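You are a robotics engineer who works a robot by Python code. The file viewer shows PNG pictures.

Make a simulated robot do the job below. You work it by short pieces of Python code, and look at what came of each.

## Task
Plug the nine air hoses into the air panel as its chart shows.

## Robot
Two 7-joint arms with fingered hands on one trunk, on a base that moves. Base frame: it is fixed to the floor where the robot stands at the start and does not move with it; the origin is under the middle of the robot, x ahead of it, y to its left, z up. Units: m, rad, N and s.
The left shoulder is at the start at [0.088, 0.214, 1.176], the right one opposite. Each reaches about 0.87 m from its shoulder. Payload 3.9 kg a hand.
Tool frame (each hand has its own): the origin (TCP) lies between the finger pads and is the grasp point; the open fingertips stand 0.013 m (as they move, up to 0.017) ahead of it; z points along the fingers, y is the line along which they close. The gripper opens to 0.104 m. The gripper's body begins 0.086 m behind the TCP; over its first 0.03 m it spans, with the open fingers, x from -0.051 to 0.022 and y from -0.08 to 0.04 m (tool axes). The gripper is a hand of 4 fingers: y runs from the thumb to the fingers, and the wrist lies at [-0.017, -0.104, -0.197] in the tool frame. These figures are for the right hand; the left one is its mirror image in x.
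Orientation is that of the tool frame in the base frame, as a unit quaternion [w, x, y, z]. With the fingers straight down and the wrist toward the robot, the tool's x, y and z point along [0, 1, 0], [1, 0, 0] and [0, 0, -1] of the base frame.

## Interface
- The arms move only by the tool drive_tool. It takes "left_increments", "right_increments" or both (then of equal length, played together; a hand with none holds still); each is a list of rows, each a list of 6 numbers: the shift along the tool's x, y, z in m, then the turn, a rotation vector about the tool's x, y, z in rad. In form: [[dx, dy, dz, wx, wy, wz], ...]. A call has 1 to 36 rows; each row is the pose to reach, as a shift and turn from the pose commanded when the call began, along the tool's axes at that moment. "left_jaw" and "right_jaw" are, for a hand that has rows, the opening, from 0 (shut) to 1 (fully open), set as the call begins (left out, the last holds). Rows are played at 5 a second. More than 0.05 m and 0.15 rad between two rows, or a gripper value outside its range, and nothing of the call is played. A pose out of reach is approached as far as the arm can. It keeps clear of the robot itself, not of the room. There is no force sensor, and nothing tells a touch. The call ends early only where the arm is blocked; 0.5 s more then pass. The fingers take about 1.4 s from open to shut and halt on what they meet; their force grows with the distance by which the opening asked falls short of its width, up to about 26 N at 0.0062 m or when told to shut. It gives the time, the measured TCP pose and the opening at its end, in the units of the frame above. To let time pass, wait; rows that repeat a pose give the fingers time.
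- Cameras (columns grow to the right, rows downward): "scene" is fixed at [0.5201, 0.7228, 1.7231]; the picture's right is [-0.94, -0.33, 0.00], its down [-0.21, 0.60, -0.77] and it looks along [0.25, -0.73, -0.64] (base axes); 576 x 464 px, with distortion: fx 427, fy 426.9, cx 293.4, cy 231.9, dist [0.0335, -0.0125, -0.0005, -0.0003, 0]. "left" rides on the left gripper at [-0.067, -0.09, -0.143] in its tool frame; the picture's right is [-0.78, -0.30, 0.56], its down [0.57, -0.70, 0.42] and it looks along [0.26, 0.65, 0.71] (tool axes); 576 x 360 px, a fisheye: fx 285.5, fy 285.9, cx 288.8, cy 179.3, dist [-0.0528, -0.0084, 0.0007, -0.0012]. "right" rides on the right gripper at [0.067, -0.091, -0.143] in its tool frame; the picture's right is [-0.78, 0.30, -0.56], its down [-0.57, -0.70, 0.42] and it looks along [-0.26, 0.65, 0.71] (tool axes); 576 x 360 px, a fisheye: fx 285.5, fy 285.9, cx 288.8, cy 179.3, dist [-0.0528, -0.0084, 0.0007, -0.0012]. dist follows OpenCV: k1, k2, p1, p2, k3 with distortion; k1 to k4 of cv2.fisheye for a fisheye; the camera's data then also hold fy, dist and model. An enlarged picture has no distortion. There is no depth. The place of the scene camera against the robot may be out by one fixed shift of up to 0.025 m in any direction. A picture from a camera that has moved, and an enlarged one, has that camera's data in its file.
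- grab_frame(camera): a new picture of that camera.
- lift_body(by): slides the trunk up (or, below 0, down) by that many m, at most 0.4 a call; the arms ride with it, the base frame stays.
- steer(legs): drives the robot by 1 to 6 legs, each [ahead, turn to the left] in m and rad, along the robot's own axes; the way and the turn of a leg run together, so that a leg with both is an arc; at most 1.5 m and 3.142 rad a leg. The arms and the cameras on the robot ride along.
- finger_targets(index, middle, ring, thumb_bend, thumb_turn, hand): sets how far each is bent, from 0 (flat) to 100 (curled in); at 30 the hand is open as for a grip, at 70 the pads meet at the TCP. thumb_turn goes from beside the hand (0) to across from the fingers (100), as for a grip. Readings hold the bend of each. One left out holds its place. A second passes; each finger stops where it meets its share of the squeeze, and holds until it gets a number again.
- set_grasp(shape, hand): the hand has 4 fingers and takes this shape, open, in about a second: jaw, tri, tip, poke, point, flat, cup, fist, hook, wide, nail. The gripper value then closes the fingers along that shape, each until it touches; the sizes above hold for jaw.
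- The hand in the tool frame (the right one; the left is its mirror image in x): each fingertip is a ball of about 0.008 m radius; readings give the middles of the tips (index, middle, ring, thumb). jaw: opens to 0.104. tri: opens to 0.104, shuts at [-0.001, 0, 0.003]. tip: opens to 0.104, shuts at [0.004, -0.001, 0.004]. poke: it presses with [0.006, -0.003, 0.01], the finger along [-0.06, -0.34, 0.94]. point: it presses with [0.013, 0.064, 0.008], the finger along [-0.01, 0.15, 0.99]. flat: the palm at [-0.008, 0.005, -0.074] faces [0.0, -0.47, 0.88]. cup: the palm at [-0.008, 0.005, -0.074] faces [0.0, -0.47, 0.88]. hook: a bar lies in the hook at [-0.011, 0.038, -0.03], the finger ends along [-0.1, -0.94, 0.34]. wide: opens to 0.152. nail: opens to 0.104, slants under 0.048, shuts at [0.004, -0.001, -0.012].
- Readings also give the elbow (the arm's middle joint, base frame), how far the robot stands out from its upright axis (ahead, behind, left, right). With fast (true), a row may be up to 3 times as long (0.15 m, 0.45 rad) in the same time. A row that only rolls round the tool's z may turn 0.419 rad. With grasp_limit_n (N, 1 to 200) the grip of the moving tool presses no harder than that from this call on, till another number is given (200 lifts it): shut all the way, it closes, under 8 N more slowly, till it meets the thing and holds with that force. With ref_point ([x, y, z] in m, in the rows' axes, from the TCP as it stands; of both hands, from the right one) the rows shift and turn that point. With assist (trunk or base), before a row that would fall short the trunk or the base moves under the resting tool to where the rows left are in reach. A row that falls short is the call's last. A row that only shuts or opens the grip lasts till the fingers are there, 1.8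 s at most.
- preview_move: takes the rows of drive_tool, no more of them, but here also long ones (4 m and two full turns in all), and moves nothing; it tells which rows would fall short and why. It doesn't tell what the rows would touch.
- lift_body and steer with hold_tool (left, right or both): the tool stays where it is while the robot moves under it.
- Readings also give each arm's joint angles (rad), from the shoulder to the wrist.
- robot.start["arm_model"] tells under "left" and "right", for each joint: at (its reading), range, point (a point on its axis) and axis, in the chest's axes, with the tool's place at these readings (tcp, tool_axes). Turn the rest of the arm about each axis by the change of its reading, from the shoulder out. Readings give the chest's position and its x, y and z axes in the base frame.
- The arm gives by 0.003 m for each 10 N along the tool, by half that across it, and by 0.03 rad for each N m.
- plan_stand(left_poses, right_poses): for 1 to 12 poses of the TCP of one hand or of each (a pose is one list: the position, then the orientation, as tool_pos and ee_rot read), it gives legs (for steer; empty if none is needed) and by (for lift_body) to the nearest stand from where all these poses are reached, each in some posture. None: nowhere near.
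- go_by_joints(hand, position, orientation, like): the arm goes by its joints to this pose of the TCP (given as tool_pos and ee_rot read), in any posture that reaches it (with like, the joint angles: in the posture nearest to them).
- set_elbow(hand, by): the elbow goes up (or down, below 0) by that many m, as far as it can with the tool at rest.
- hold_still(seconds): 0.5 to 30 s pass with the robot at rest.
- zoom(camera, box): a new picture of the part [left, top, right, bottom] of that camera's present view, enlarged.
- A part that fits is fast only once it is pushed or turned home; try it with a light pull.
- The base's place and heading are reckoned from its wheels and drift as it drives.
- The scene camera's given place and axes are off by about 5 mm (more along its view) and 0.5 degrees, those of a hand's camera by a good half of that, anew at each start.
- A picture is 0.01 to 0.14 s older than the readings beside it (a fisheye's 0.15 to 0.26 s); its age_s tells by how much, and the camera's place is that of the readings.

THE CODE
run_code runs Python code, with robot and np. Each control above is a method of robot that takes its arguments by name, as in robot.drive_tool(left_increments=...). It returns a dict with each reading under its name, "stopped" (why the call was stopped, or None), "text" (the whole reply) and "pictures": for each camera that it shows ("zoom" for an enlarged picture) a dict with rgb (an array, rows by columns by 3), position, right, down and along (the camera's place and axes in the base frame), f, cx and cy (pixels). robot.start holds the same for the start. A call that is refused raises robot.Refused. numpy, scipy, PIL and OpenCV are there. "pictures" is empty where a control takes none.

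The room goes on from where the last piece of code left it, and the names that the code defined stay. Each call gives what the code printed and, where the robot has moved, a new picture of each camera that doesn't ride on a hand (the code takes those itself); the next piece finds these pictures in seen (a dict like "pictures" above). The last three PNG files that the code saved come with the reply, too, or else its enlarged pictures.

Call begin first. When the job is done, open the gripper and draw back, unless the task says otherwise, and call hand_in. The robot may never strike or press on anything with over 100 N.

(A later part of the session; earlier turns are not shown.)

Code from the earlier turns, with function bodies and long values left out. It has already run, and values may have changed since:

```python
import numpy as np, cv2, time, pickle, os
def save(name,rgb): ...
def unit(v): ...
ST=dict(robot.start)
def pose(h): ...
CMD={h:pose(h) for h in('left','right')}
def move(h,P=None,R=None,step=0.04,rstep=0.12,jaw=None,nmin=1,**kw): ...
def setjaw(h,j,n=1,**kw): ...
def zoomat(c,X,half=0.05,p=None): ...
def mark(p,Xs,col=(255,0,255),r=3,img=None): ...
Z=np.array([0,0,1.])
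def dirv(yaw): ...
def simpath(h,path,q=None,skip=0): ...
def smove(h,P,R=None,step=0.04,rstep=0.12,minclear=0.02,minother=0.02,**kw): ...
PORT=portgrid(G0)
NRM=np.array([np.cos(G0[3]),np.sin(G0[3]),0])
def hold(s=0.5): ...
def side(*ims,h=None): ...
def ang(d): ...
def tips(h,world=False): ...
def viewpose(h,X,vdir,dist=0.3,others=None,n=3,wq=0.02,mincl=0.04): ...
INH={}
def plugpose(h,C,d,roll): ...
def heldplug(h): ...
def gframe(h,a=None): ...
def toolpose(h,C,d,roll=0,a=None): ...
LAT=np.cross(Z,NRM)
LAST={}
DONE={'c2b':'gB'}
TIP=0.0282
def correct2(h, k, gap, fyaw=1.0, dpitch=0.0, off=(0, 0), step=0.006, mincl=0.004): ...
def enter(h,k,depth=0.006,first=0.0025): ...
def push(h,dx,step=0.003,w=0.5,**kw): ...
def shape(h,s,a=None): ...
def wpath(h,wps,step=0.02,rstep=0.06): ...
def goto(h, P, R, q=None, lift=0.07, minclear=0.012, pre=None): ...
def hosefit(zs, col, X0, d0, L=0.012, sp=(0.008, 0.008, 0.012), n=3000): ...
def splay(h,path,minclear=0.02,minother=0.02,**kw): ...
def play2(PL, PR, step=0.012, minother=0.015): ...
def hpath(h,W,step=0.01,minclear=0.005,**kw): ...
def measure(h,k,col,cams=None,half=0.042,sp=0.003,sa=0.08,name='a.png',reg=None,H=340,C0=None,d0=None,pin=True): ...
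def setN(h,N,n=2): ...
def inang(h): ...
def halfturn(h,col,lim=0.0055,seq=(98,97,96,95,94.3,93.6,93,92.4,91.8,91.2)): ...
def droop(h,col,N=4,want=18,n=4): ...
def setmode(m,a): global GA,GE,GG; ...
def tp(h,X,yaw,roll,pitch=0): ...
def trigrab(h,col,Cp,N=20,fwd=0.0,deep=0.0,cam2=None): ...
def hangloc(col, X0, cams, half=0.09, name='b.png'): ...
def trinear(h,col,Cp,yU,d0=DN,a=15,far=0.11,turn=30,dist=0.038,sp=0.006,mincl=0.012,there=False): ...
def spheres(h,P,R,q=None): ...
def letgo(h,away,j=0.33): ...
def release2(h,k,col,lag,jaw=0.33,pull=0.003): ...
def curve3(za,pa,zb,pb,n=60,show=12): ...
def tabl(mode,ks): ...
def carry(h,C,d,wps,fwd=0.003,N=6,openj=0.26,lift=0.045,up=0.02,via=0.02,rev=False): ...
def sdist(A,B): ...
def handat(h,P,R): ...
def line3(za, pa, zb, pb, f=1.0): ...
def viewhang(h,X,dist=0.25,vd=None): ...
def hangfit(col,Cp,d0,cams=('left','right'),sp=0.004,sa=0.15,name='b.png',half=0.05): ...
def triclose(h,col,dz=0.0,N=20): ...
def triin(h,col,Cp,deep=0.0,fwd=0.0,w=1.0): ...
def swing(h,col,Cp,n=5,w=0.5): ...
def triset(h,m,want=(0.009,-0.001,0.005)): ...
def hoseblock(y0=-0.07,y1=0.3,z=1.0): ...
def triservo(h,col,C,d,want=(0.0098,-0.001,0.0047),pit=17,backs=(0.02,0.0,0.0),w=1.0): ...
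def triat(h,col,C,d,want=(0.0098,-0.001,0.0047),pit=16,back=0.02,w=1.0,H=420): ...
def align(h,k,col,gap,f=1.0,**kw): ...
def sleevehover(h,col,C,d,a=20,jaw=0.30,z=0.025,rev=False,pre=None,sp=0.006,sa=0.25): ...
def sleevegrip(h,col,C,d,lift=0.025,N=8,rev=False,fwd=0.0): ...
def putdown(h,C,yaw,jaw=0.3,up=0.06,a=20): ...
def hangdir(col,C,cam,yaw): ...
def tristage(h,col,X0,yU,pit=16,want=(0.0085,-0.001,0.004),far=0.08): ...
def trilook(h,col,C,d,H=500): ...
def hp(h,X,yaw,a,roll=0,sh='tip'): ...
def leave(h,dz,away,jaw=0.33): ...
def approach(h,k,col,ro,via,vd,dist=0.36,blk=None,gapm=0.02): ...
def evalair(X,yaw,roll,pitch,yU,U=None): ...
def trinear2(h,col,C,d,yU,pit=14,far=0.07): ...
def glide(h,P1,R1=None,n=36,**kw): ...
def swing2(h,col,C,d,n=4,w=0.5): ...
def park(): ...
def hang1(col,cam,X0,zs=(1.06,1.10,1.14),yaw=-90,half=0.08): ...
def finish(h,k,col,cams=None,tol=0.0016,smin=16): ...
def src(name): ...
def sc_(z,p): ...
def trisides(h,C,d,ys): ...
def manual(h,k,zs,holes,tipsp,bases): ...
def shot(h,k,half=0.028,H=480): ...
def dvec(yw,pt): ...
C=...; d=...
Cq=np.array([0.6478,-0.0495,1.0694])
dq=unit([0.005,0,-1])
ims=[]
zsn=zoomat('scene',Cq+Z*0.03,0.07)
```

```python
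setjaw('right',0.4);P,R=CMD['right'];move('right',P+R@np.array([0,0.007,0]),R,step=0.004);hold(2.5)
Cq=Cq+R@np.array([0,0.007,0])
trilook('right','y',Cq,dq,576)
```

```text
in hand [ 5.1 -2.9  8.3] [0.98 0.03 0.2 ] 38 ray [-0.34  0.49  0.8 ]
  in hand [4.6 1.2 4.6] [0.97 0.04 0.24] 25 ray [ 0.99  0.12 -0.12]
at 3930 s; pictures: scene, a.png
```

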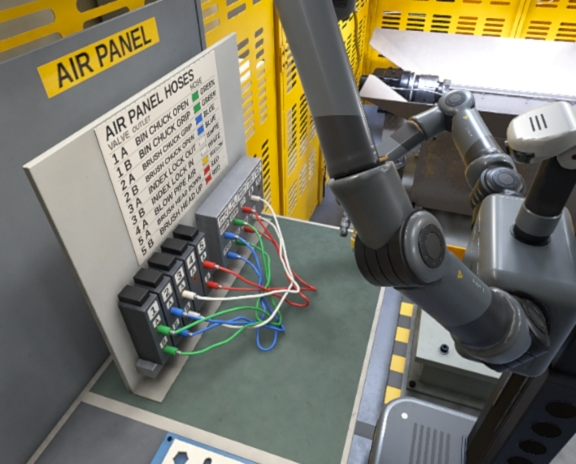

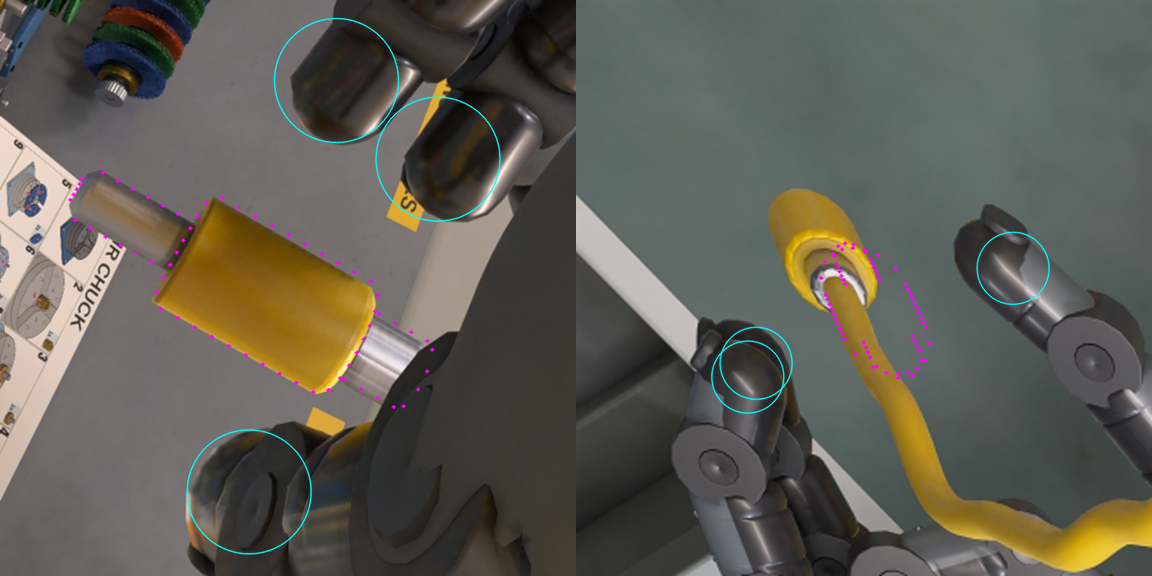

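```python
P,R=CMD['right'];Pm,Rm=pose('right');Cq=Pm+Rm@np.array([0.0001,0.0043,0.020])
move('right',P+R@np.array([-0.0055,0.005,0.017]),R,step=0.005);hold(1.0)
setjaw('right',0.28);hold(1.0)
trilook('right','y',Cq,dq,576)
```

```text
in hand [ 7.  -4.1 -0.5] [0.98 0.05 0.2 ] 52 ray [-0.33  0.49  0.8 ]
  in hand [ 7.8 -1.8  2.5] [0.98 0.05 0.21] 36 ray [ 0.99  0.13 -0.09]
at 3938 s; pictures: scene, a.png
```

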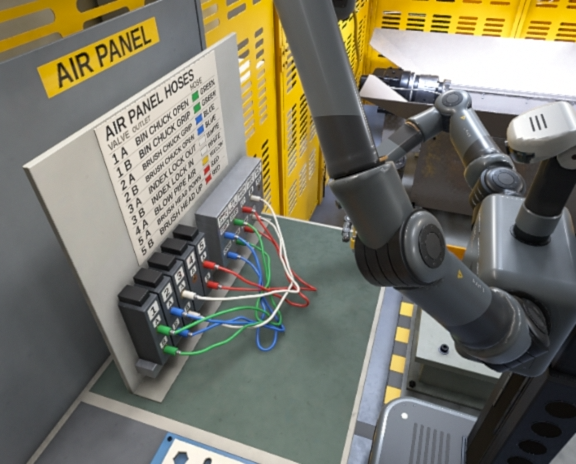

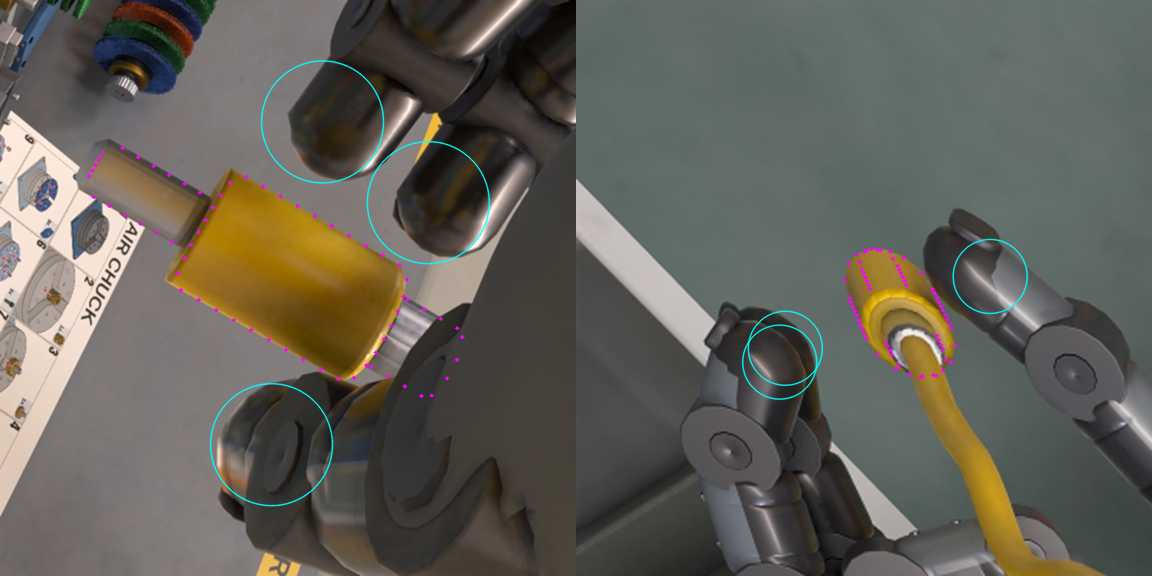

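```python
P,R=CMD['right'];move('right',P+R@np.array([0.001,-0.004,-0.0015]),R,step=0.003);hold(1.0)
s=triclose('right','y',0,N=20)
hold(1.5);print(ST['right_gripper_width'],(np.array(ST['right_fingertips'])[[0,1,3]]*1e3).round(1).tolist())
trilook('right','y',Cq,dq,500)
```

```text
w 0.0091 [[7.9, 15.1, 4.1], [-10.6, 10.3, 2.8], [-1.5, -10.1, 2.1]]
inhand [ 5.   3.6 -0.6] [ 0.96 -0.02  0.26] score 27 tips [  7.9  15.1   4.1  -1.5 -10.1   2.1]
0.0091 [[7.9, 15.1, 4.1], [-10.6, 10.3, 2.8], [-1.5, -10.1, 2.1]]
  in hand [ 4.9  4.  -0. ] [ 0.97 -0.03  0.23] 32 ray [-0.33  0.5   0.8 ]
  in hand [4.7 6.4 4.1] [ 0.98 -0.03  0.21] 21 ray [ 0.99  0.13 -0.09]
at 3947 s; pictures: scene, g.png, a.png
```

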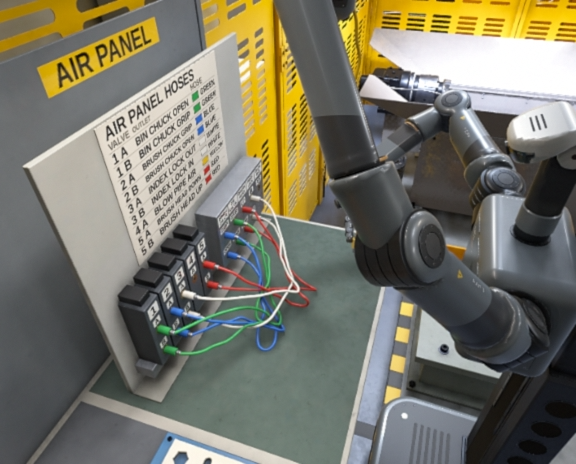

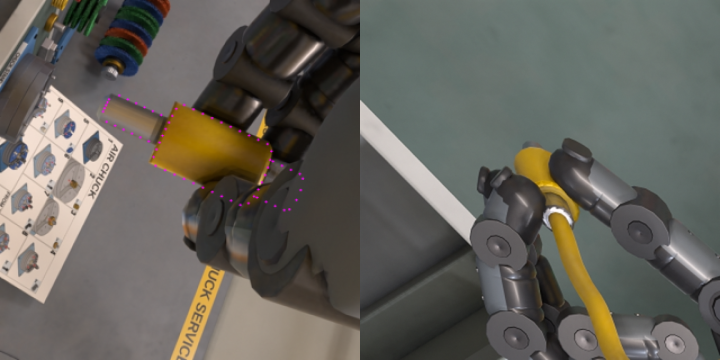

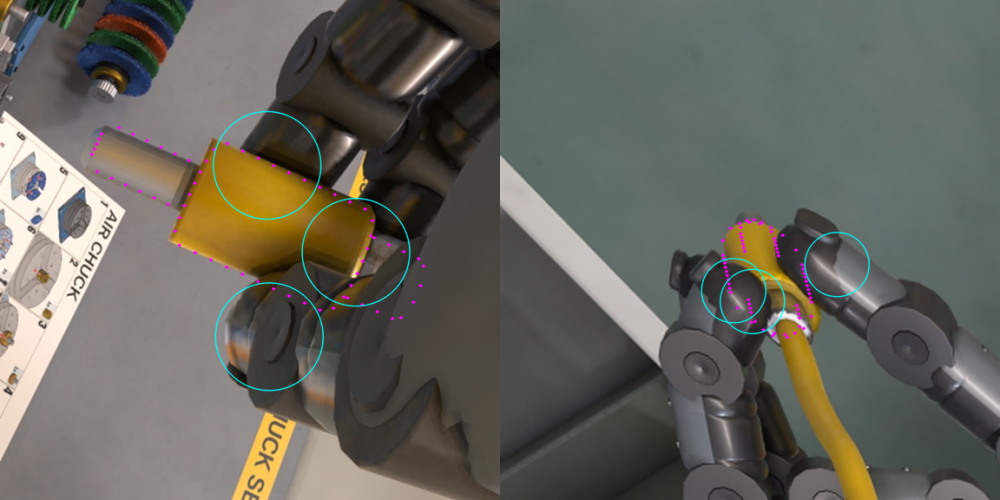

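```python
INH['right']=(np.array([0.0045,0.0025,0.002]),unit([0.96,-0.05,0.26]))
setmode('nail',20)
print(hpath('left',[((0.73,0.08,1.56),0,98,18),((0.72,0.2,1.42),0,85,12),((0.72,0.22,1.30),0,72,8)],minclear=0.003));hold()
setmode('tri',15)
W=[plugpose('right',np.array([0.69,-0.07,1.09]),unit([0.6,-0.1,-0.7]),65),plugpose('right',np.array([0.76,-0.13,1.10]),NRM,30)]
path=wpath('right',W,0.008,0.05);print(simpath('right',path))
print(splay('right',path,minclear=0.008,minother=0.015));hold()
print((np.array(ST['right_fingertips'])[[0,1,3]]*1e3).round(1).tolist(),(tips('left').ravel()*1e3).round(1))
save('a.png',side(zoomat('right',heldplug('right')[0],0.04)['rgb'],zoomat('scene',np.array([0.7,0.03,1.1]),0.25)['rgb'],h=400))
```

```text
moved True
True
{'err': np.float64(0.0), 'marg': 0.38, 'clear': (0.161, (2, 12)), 'other': 0.282, 'jump': 0.14, 'q': array([ 2.01,  1.35, -1.6 ,  1.86, -1.29,  1.61, -0.53])}
True
[[9.2, 16.4, 4.9], [-11.5, 8.2, 2.6], [-1.5, -10.1, 2.1]] [ -8.5   8.6 -11.8   0.1 -15.5 -12.6]
at 3971 s; pictures: scene, a.png
```

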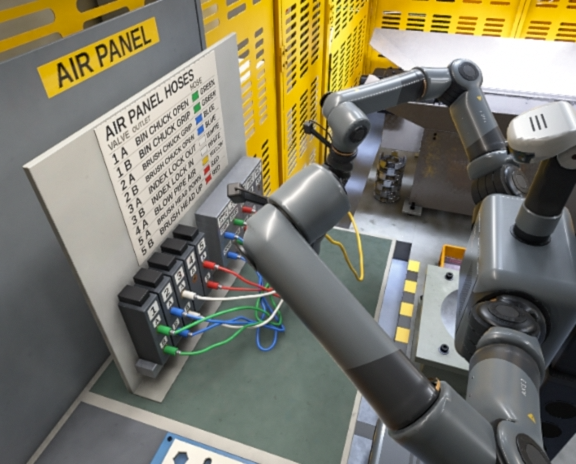

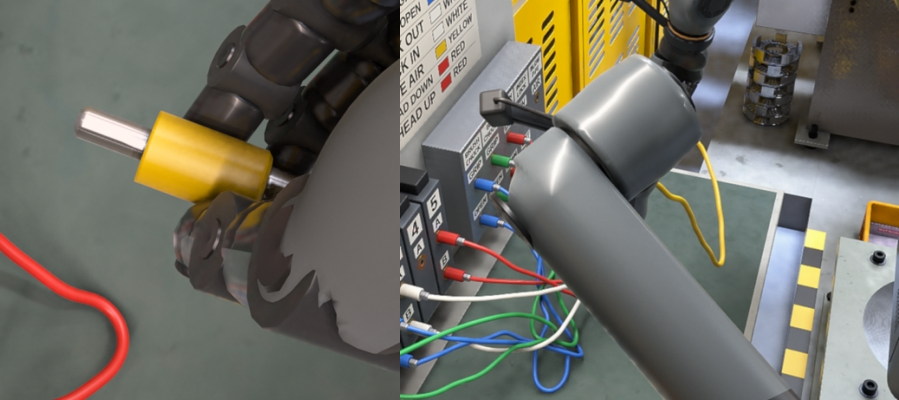

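```python
setmode('tri',15)
Pp,Rp=plugpose('right',PORT['c5t']-NRM*0.02,NRM,27);H_=handat('right',Pp,Rp);print('right marg',H_[1],H_[2])
oth=np.vstack([H_[0],hoseblock(-0.25,0.3,1.05)])
setmode('nail',20)
for vd,ud in (([-0.42,0.78,0.46],[1,0,0]),([-0.5,0.72,0.48],[0.9,0,0.4])):
    Po,Ro,qo=viewpose('left',PORT['c5t']-NRM*0.01,vd,0.38,others=oth,n=3,udir=unit(ud),wu=0.15)
    g,u,up=gframe('left');print(' u',(Ro@u).round(2),'up',(Ro@up).round(2),'fingerside',(Ro@np.array([0,1,0])).round(2))
```

```text
right marg 0.5671670703541705 0.008699884773845652
view left cost 0.000 dir [-0.42  0.78  0.46] dist 0.38 q [ 1.43  1.08 -1.21  1.84 -0.92  0.8  -0.46] P [ 0.75  -0.099  1.115]
 u [ 0.98 -0.18  0.  ] up [ 0.18  0.98 -0.  ] fingerside [-0.19 -0.01 -0.98]
view left cost 0.000 dir [-0.5   0.72  0.48] dist 0.38 q [ 1.41  1.04 -1.2   1.92 -1.3   0.6  -0.46] P [ 0.749 -0.124  1.107]
 u [ 0.9  -0.2   0.39] up [0.2  0.98 0.06] fingerside [ 0.21 -0.02 -0.98]
at 3971 s; pictures: none, as the robot has not moved
```

```python
setmode('nail',20)
Po,Ro,qo=viewpose('left',PORT['c5t']-NRM*0.01,[-0.42,0.78,0.46],0.38,others=oth,n=3,udir=np.array([1.,0,0]),wu=0.15)
print(splay('left',wpath('left',[tp('left',(0.72,0.08,1.2),-5,82,3)],0.012,0.06),minclear=0.01,minother=0.015))
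h,k,col='right','c5t','y'
INH['right']=(np.array([0.005,0.003,0.002]),unit([0.96,0.02,0.28]));setmode('tri',15)
W=[plugpose(h,np.array([0.85,-0.22,1.07]),NRM,27),plugpose(h,PORT[k]-NRM*(0.047+TIP)+Z*0.012,NRM,27),plugpose(h,PORT[k]-NRM*(0.022+TIP),NRM,27)]
print(splay(h,wpath(h,W,0.01,0.06),minclear=0.008,minother=0.015));hold()
print(splay('left',wpath('left',[(Po,Ro)],0.012,0.06),minclear=0.01,minother=0.012));hold()
print((np.array(ST['right_fingertips'])[[0,1,3]]*1e3).round(1).tolist(),(tips('left').ravel()*1e3).round(1))
measure(h,k,col,sp=0.004,sa=0.12,H=450)
```

```text
view left cost 0.000 dir [-0.42  0.78  0.46] dist 0.38 q [ 1.22  0.92 -0.9   1.8  -1.27  1.09 -0.26] P [ 0.753 -0.092  1.097]
True
True
True
[[8.0, 15.9, 4.0], [-11.1, 6.9, 3.1], [-1.4, -8.0, 2.1]] [ -8.5   8.6 -11.8   0.1 -15.5 -12.6]
 reg right [-0.7 -0.9 -0.1] q 0.40; reg left [ 0.5  1.1 -1.2] q 0.57;
 tip gap 17.2 left 3.8 up -0.2 | yaw 12.8 pitch -5.8 | score 30 | inhand [8.8 5.5 0.7] [ 0.88 -0.13  0.46]
at 3986 s; pictures: scene, a.png
```

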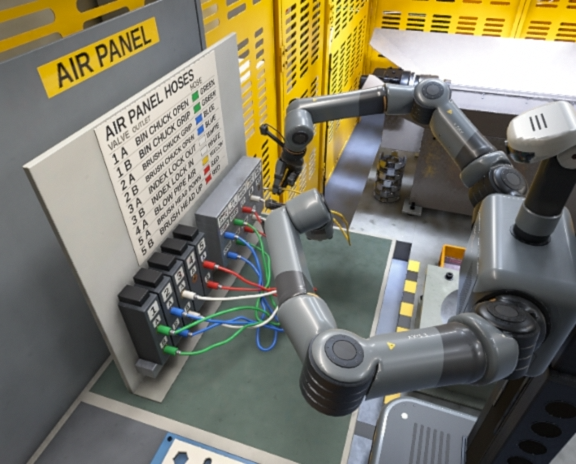

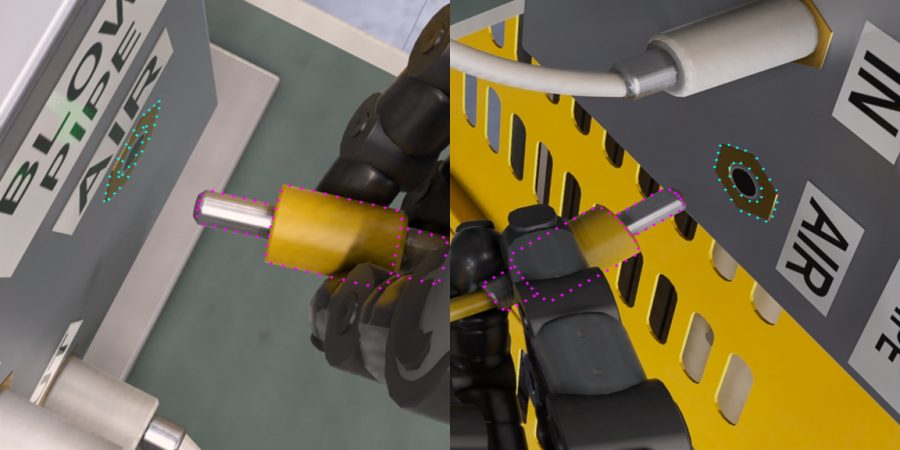

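```python
align(h,k,col,0.009,f=0.9)
print((np.array(ST['right_fingertips'])[[0,1,3]]*1e3).round(1).tolist())
```

```text
clear 0.032 (2, 0) home 0.007 (2, 0)
 reg right [-1.6 -0.5 -0.3] q 0.45; reg left [ 0.4  1.  -1.2] q 0.57;
 tip gap 8.5 left 2.1 up 4.6 | yaw 2.9 pitch 5.8 | score 28 | inhand [ 9.8  3.5 -1.8] [ 0.91 -0.21  0.37]
[[7.9, 15.5, 5.2], [-11.1, 6.9, 3.1], [-1.4, -8.0, 2.1]]
at 3988 s; pictures: scene, a.png
```

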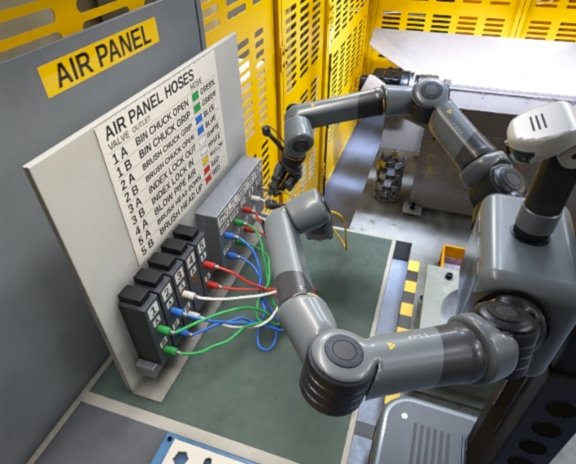

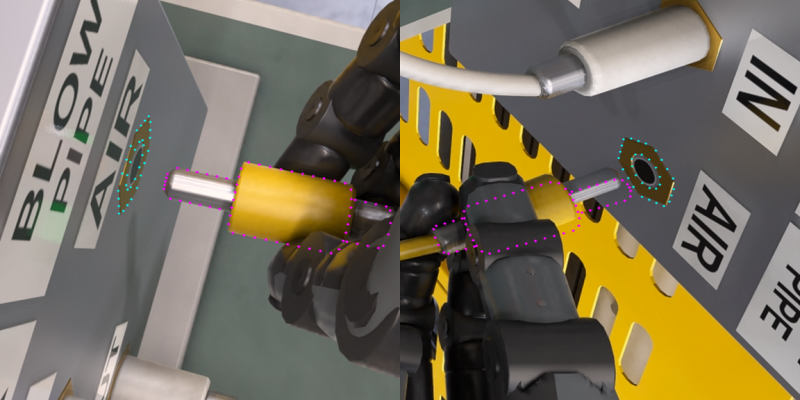

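```python
zs=[zoomat(c,PORT[k]-NRM*0.016,0.028) for c in ('right','left')]
save('a.png',side(*[z['rgb'] for z in zs],h=576))
```

```text
at 3988 s; pictures: a.png
```

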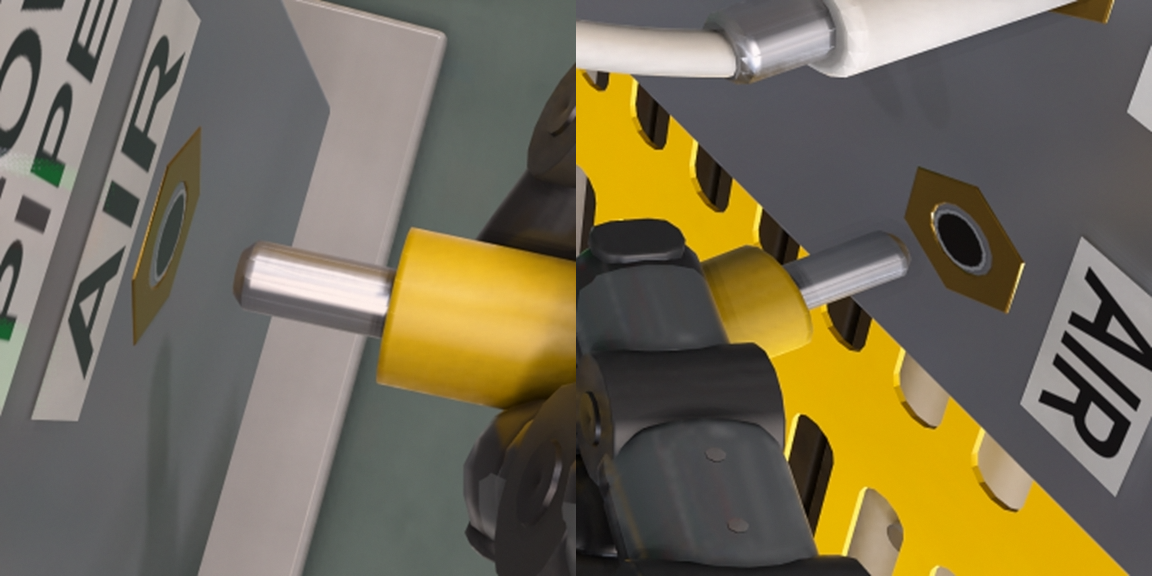

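```python
Zs=manual(h,k,zs,[(168,236),(386,238)],[(238,274),(322,251)],[(388,304),(221,286)])
p_=np.degrees(np.arcsin(LAST['d'][2]))
print(correct2(h,k,0.004,fyaw=0.8,dpitch=p_*0.8));hold()
zs=[zoomat(c,PORT[k]-NRM*0.012,0.026) for c in ('right','left')]
save('a.png',side(*[z['rgb'] for z in zs],h=576));e=pose(h)[0]-CMD[h][0];print('free lag',(e*1e3).round(1))
```

```text
shifts [array([-1.8, -0.3, -0.3]), array([ 0.5,  1.1, -1.4])] res [0.0002 0.0002]
 tip gap 8.1 left 1.8 up -0.2 | yaw 3.3 pitch 1.5 | inhand [9.3 5.2 0.4] [ 0.88 -0.18  0.43]
 clear 0.028 (2, 0) home 0.008 (2, 0)
True
free lag [ 2.9  1.9 -1.5]
at 3990 s; pictures: scene, a.png
```

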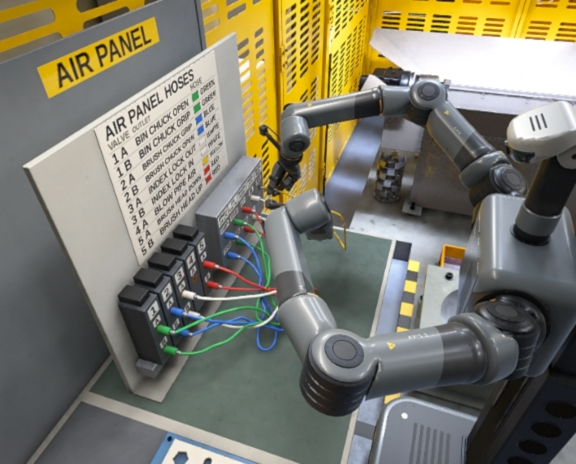

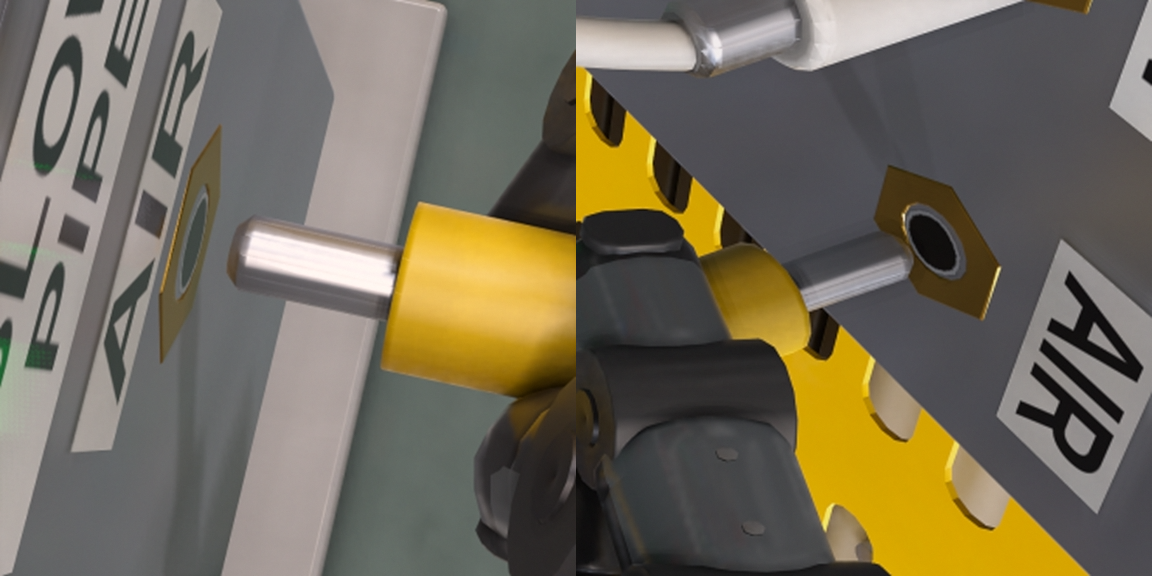

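```python
Zs=manual(h,k,zs,[(192,243),(358,241)],[(231,252),(323,252)],[(396,283),(220,287)])
enter(h,k);zs=shot(h,k)
```

```text
shifts [array([-1.1, -0.6, -0.1]), array([ 0.4,  1. , -1.3])] res [0.0002 0.0002]
 tip gap 3.9 left -0.0 up -0.2 | yaw 1.2 pitch 0.6 | inhand [10.2  5.5 -1. ] [ 0.88 -0.19  0.44]
entered; lag -1.5 lat 0.9 up 0.1 [ 7.6 15.2  4.  -0.4 -6.5  1.2]
at 3994 s; pictures: scene, a.png
```

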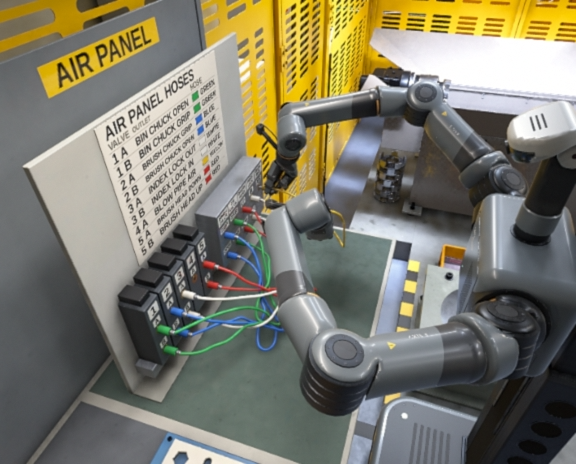

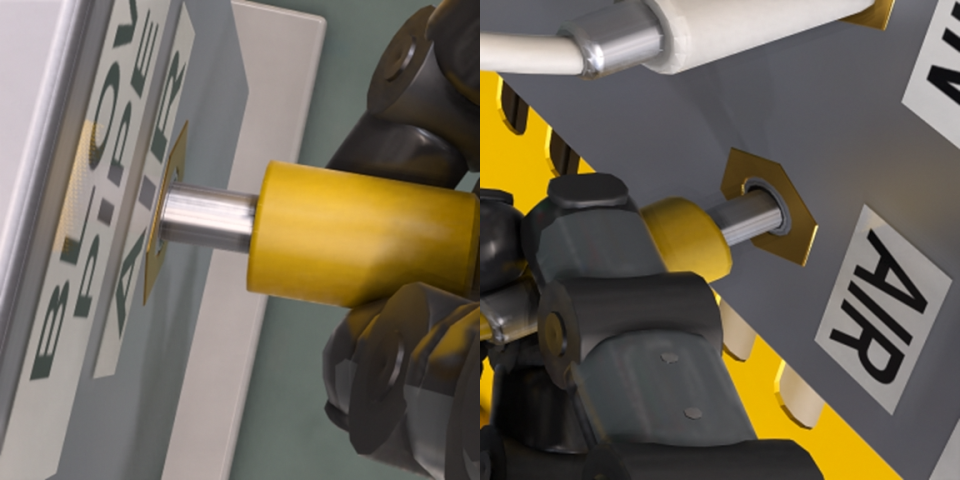

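```python
P,R=CMD[h];move(h,P+LAT*0.0015,R);hold()
lag=push(h,0.005);zs=shot(h,k)
print((np.array(ST['right_fingertips'])[[0,1,3]]*1e3).round(1).tolist())
```

```text
push 0.005 lag -0.3 lat -0.5 up 0.6 [ 7.6 15.2  4.  -0.4 -6.5  1.2]
[[7.6, 15.2, 4.0], [-11.2, 4.9, 2.0], [-0.4, -6.5, 1.2]]
at 3996 s; pictures: scene, a.png
```

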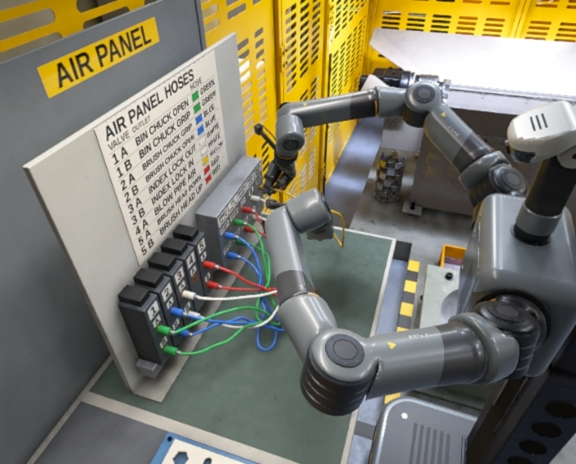

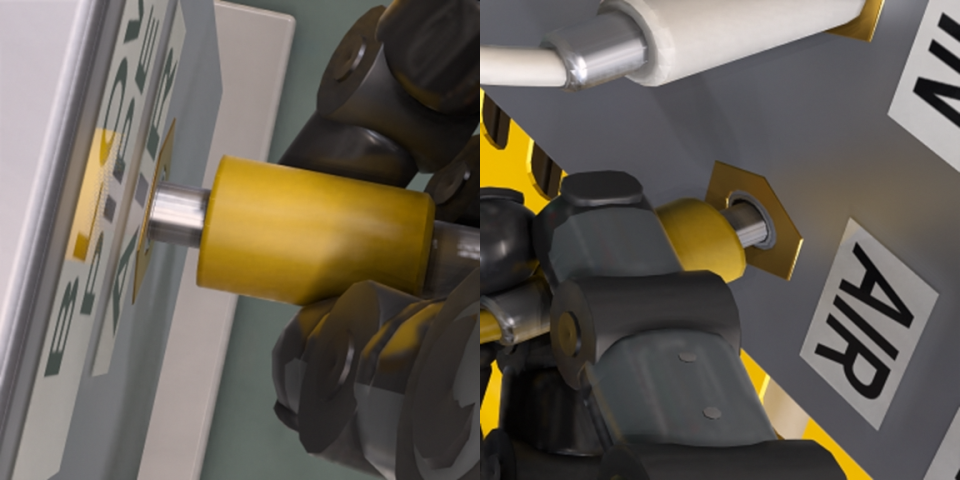

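```python
lag=push(h,0.005);zs=shot(h,k)
print((np.array(ST['right_fingertips'])[[0,1,3]]*1e3).round(1).tolist())
```

```text
push 0.005 lag 1.6 lat -0.7 up 0.8 [ 7.6 15.2  4.  -0.4 -6.5  1.2]
[[7.6, 15.2, 4.0], [-12.0, 5.1, 3.7], [-0.4, -6.5, 1.2]]
at 3998 s; pictures: scene, a.png
```

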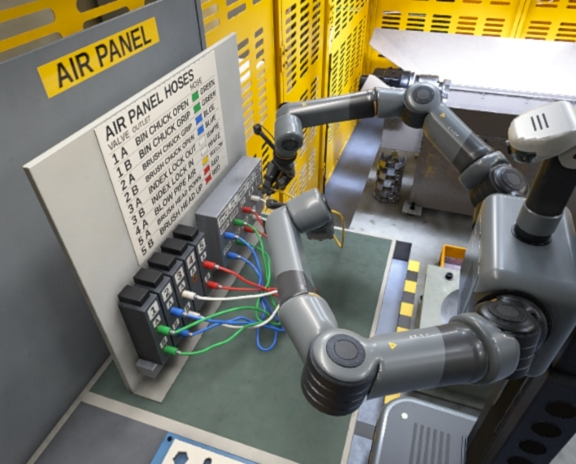

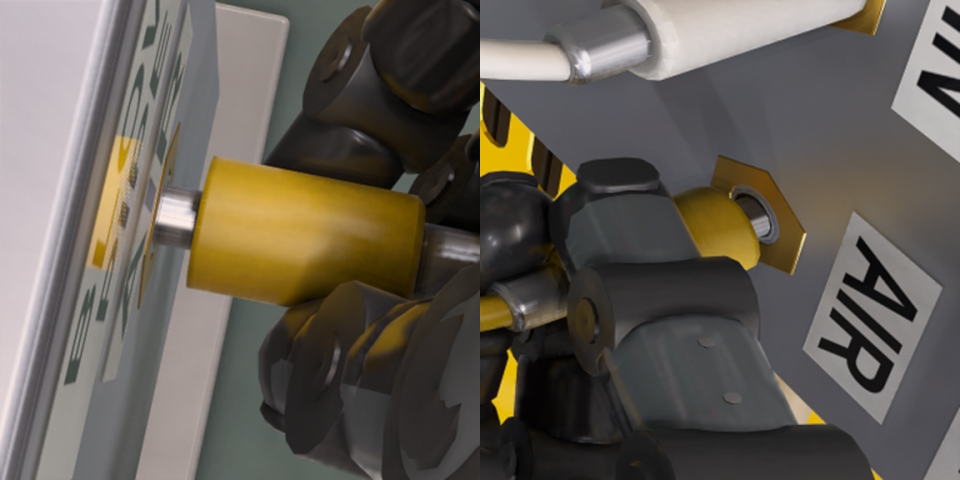

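```python
l0=lag
for i in range(2):
    l1=push(h,0.0022)
    if l1<l0+0.0003: break
    l0=l1
lag=l1;zs=shot(h,k)
print((np.array(ST['right_fingertips'])[[0,1,3]]*1e3).round(1).tolist())
```

```text
push 0.0022 lag 2.6 lat 0.2 up 0.1 [ 7.6 15.2  4.  -0.4 -6.5  1.2]
push 0.0022 lag 4.3 lat 0.2 up 0.5 [ 7.6 15.2  4.  -0.4 -6.5  1.2]
[[7.6, 15.2, 4.0], [-12.0, 5.1, 3.7], [-0.4, -6.5, 1.2]]
at 4001 s; pictures: scene, a.png
```

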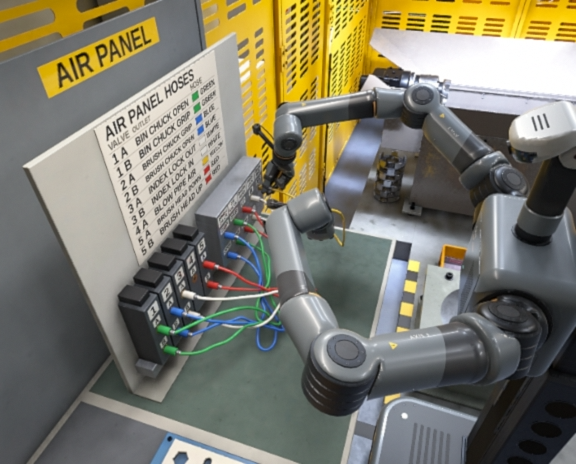

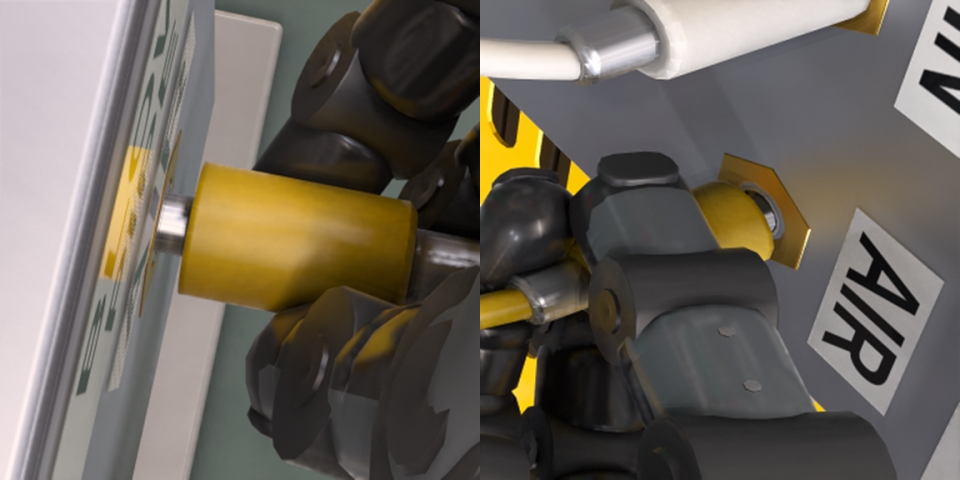

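```python
P,R=CMD[h];move(h,P-LAT*0.001+Z*0.001,R);hold()
lag=push(h,0.002);zs=shot(h,k)
print((np.array(ST['right_fingertips'])[[0,1,3]]*1e3).round(1).tolist())
```

```text
push 0.002 lag 3.8 lat -0.0 up -1.1 [ 7.6 15.2  4.  -0.4 -6.5  1.2]
[[7.6, 15.2, 4.0], [-12.0, 5.1, 3.7], [-0.4, -6.5, 1.2]]
at 4003 s; pictures: scene, a.png
```

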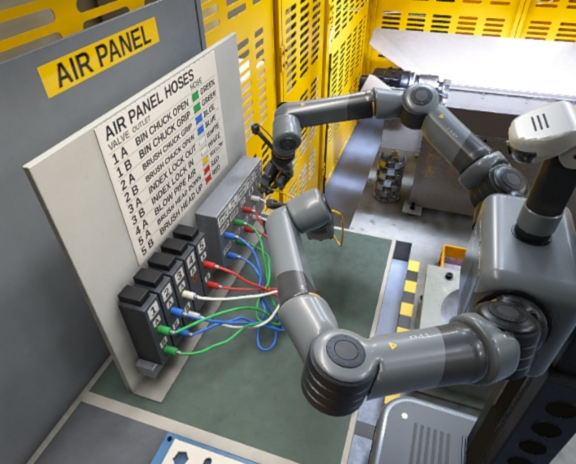

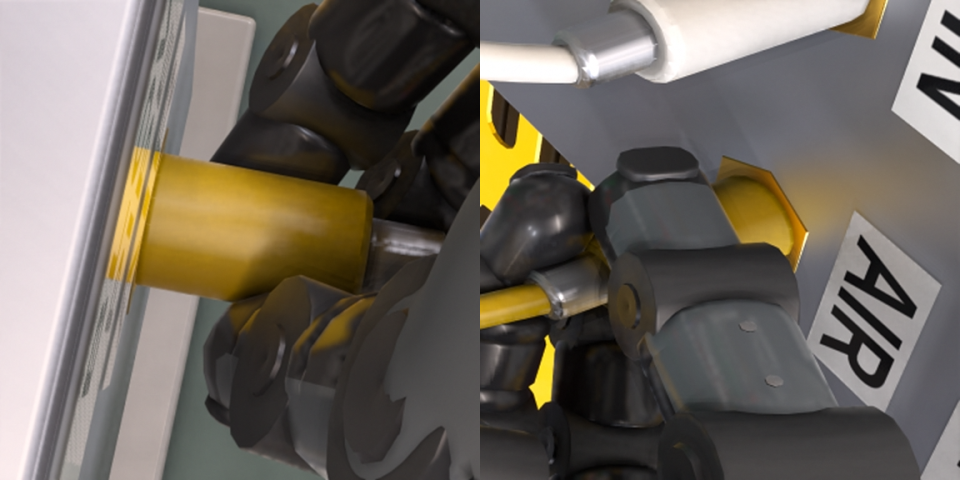

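```python
lag=push(h,0.0008);setmode('tri',15);release2(h,k,col,lag+0.002,jaw=0.3);DONE[k]='y'
print((tips('left').ravel()*1e3).round(1))
```

```text
push 0.0008 lag 4.5 lat -0.1 up -1.0 [ 7.6 15.2  4.  -1.  -7.1  1.6]
push -0.00946971632124042 lag -4.1 lat 0.6 up -1.4 [ 7.4 14.3  3.3  1.1 -7.3  2.7]
[ -8.5   8.6 -11.8  -0.6 -16.3 -13. ]
at 4012 s; pictures: scene, s.png
```

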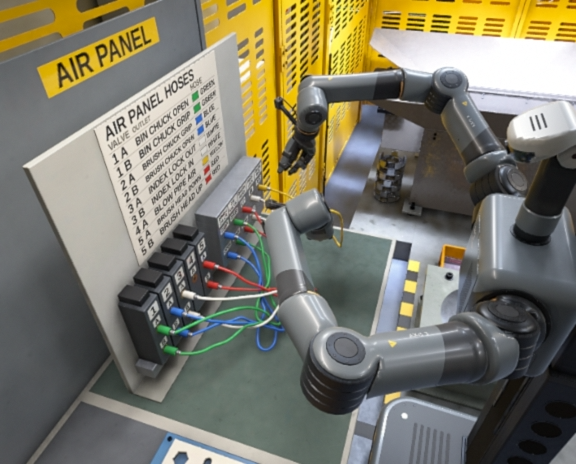

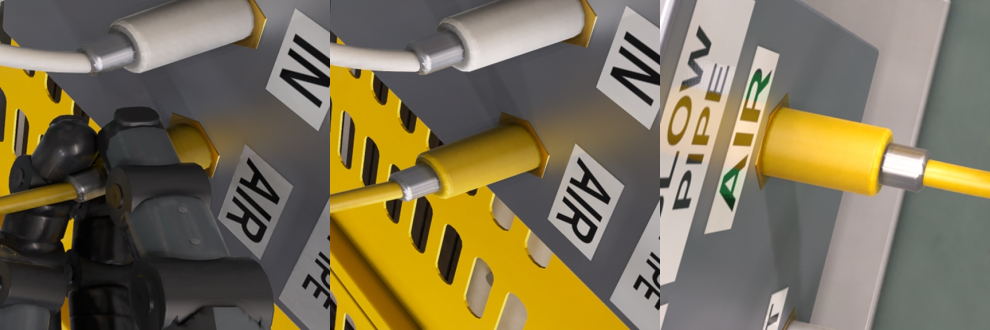

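```python
P,R=CMD['right'];print(smove('right',P+np.array([-0.05,-0.08,0.08]),R))
setmode('nail',20)
hpath('left',[((0.73,0.03,1.09),-5,80,0),((0.72,0.14,1.05),5,68,0),((0.72,0.20,1.02),12,60,0)],minclear=0.003);hold()
print((tips('left').ravel()*1e3).round(1))
Xv=np.array([0.70,0.07,0.96])
shape('right','tip',25);setjaw('right',0.24)
P,R=toolpose('right',np.array([0.70,0.0,1.06]),dirv(95),25)
print(goto('right',P,R));hold()
za=zoomat('right',Xv,0.1);zb=zoomat('left',Xv,0.1)
save('a.png',side(za['rgb'],zb['rgb'],h=576));print(za['position'],zb['position'])
```

```text
True
moved True
[ -8.    9.1 -11.1  -0.2 -16.6 -14.3]
True
[0.6986 0.0169 1.2431] [0.7245 0.289  1.1662]
at 4028 s; pictures: scene, a.png
```

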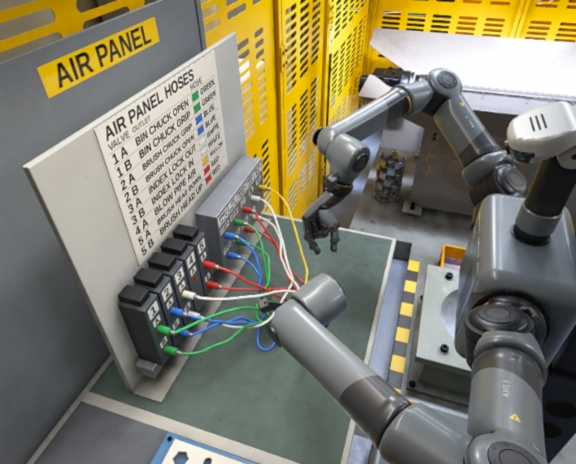

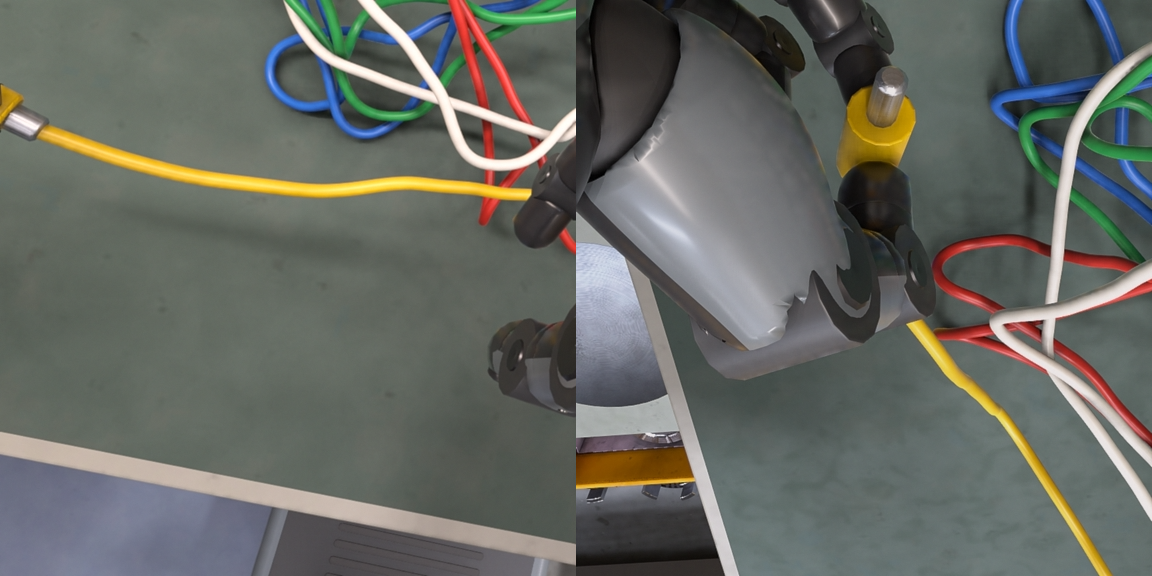

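```python
P,R=toolpose('right',np.array([0.675,0.02,1.04]),dirv(95),-12)
print(smove('right',P,R,step=0.015,minclear=0.01,minother=0.012));hold()
zc=zoomat('right',Xv,0.1);print(zc['position'])
for y_ in (0.12,0.09,0.07,0.05):
    r_=hosefit([za,zc],'y',np.array([0.712,y_,0.96]),dirv(90)+Z*0.25,0.014,(0.012,0.012,0.025));print(r_[0],ang(r_[1]),round(r_[2],1))
X1,d1,s,Xs=hosefit([za,zc],'y',np.array([0.712,0.07,0.96]),dirv(90)+Z*0.25,0.014,(0.012,0.012,0.025))
save('a.png',side(mark(za,Xs,r=3),mark(zc,Xs,r=3),h=450))
```

```text
True
[0.5641 0.0259 1.1847]
[0.7155 0.114  0.9838] (98.2, 18.3) 3.0
[0.7211 0.0868 0.9726] (107.0, 14.3) 3.0
[0.7294 0.0677 0.9693] (112.5, 9.1) 3.0
[0.7361 0.0491 0.9638] (104.0, 21.1) 2.9
at 4030 s; pictures: scene, a.png
```

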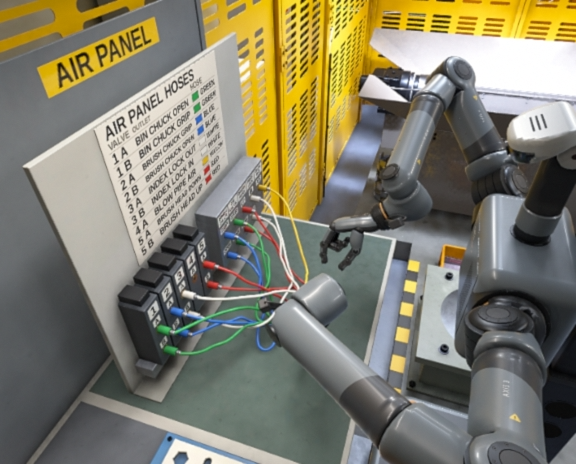

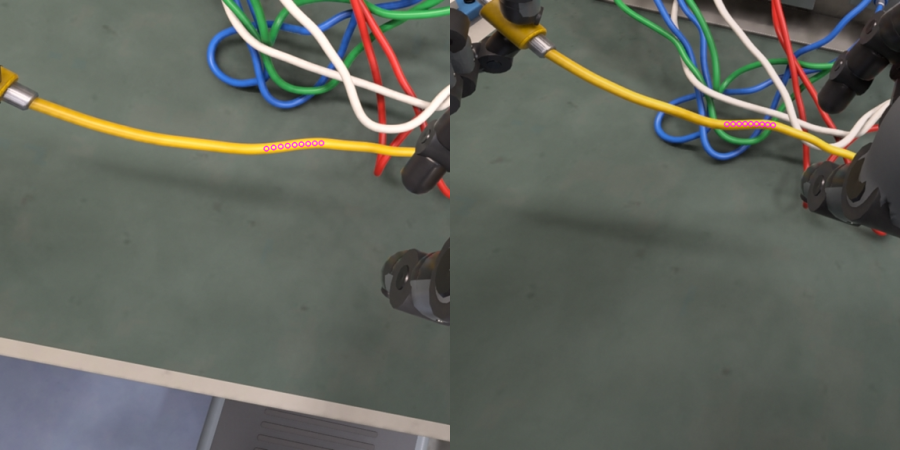

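```python
setmode('tip',18)
P,R=toolpose('right',X1,dirv(107),15);U_=R@gframe('right')[2]
print(smove('right',P+U_*0.04,R,step=0.015,minclear=0.005,minother=0.008));hold()
zd=zoomat('right',X1,0.05)
X2,d2,s,Xs=hosefit([zd,zc],'y',X1,d1,0.014,(0.005,0.005,0.008));print(X2,ang(d2),s)
P,R=toolpose('right',X2,dirv(107),15)
print(smove('right',P-U_*0.005,R,step=0.008,minclear=0.005,minother=0.008));hold()
z1=zoomat('right',X2,0.05)['rgb']
setjaw('right',0.0,grasp_limit_n=14);hold()
print((tips('right').ravel()*1e3).round(1))
save('a.png',side(z1,*[zoomat(c,X2,0.05)['rgb'] for c in ('right','left')],h=380))
```

```text
True
[0.7302 0.0682 0.9682] (103.7, -2.7) 2.01614958418096
True
[  6.6   2.1   4.5   1.  -10.3   3.4]
at 4038 s; pictures: scene, a.png
```

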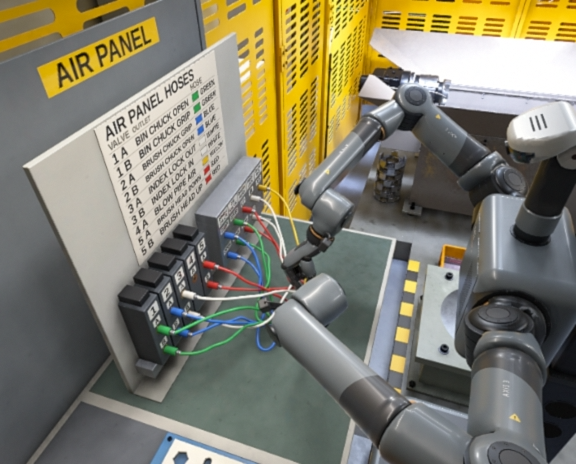

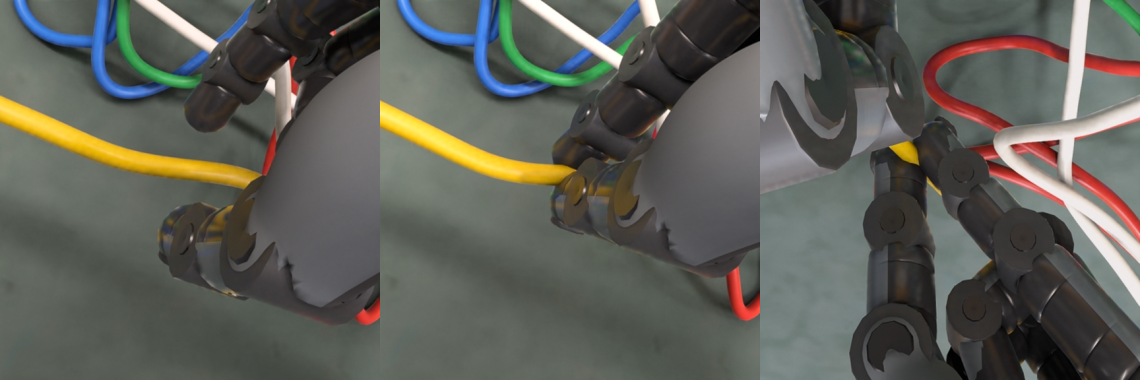

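```python
P,R=CMD['right'];move('right',P+np.array([0,0.0,0.07]),R,step=0.012)
P,R=CMD['left'];print(smove('left',P+np.array([0,-0.01,-0.03]),R,step=0.012,minother=0.008))
setjaw('left',0.4);hold()
P,R=CMD['left'];print(smove('left',P+np.array([-0.005,0.06,0.01]),R,step=0.012,minother=0.008),smove('left',P+np.array([-0.02,0.11,0.08]),R,minother=0.008))
setmode('tip',12)
hpath('right',[((0.735,0.05,1.10),100,22,0),((0.745,0.03,1.20),94,28,-12)]);hold(1.5)
print((tips('right').ravel()*1e3).round(1))
X0=np.array([0.74,0.11,1.09])
zs=[zoomat(c,X0,0.08) for c in ('right','left','scene')]
save('a.png',side(*[z['rgb'] for z in zs],h=400))
```

```text
True
True True
moved True
[ 6.6  2.1  4.5  0.1 -9.5  4.1]
at 4052 s; pictures: scene, a.png
```

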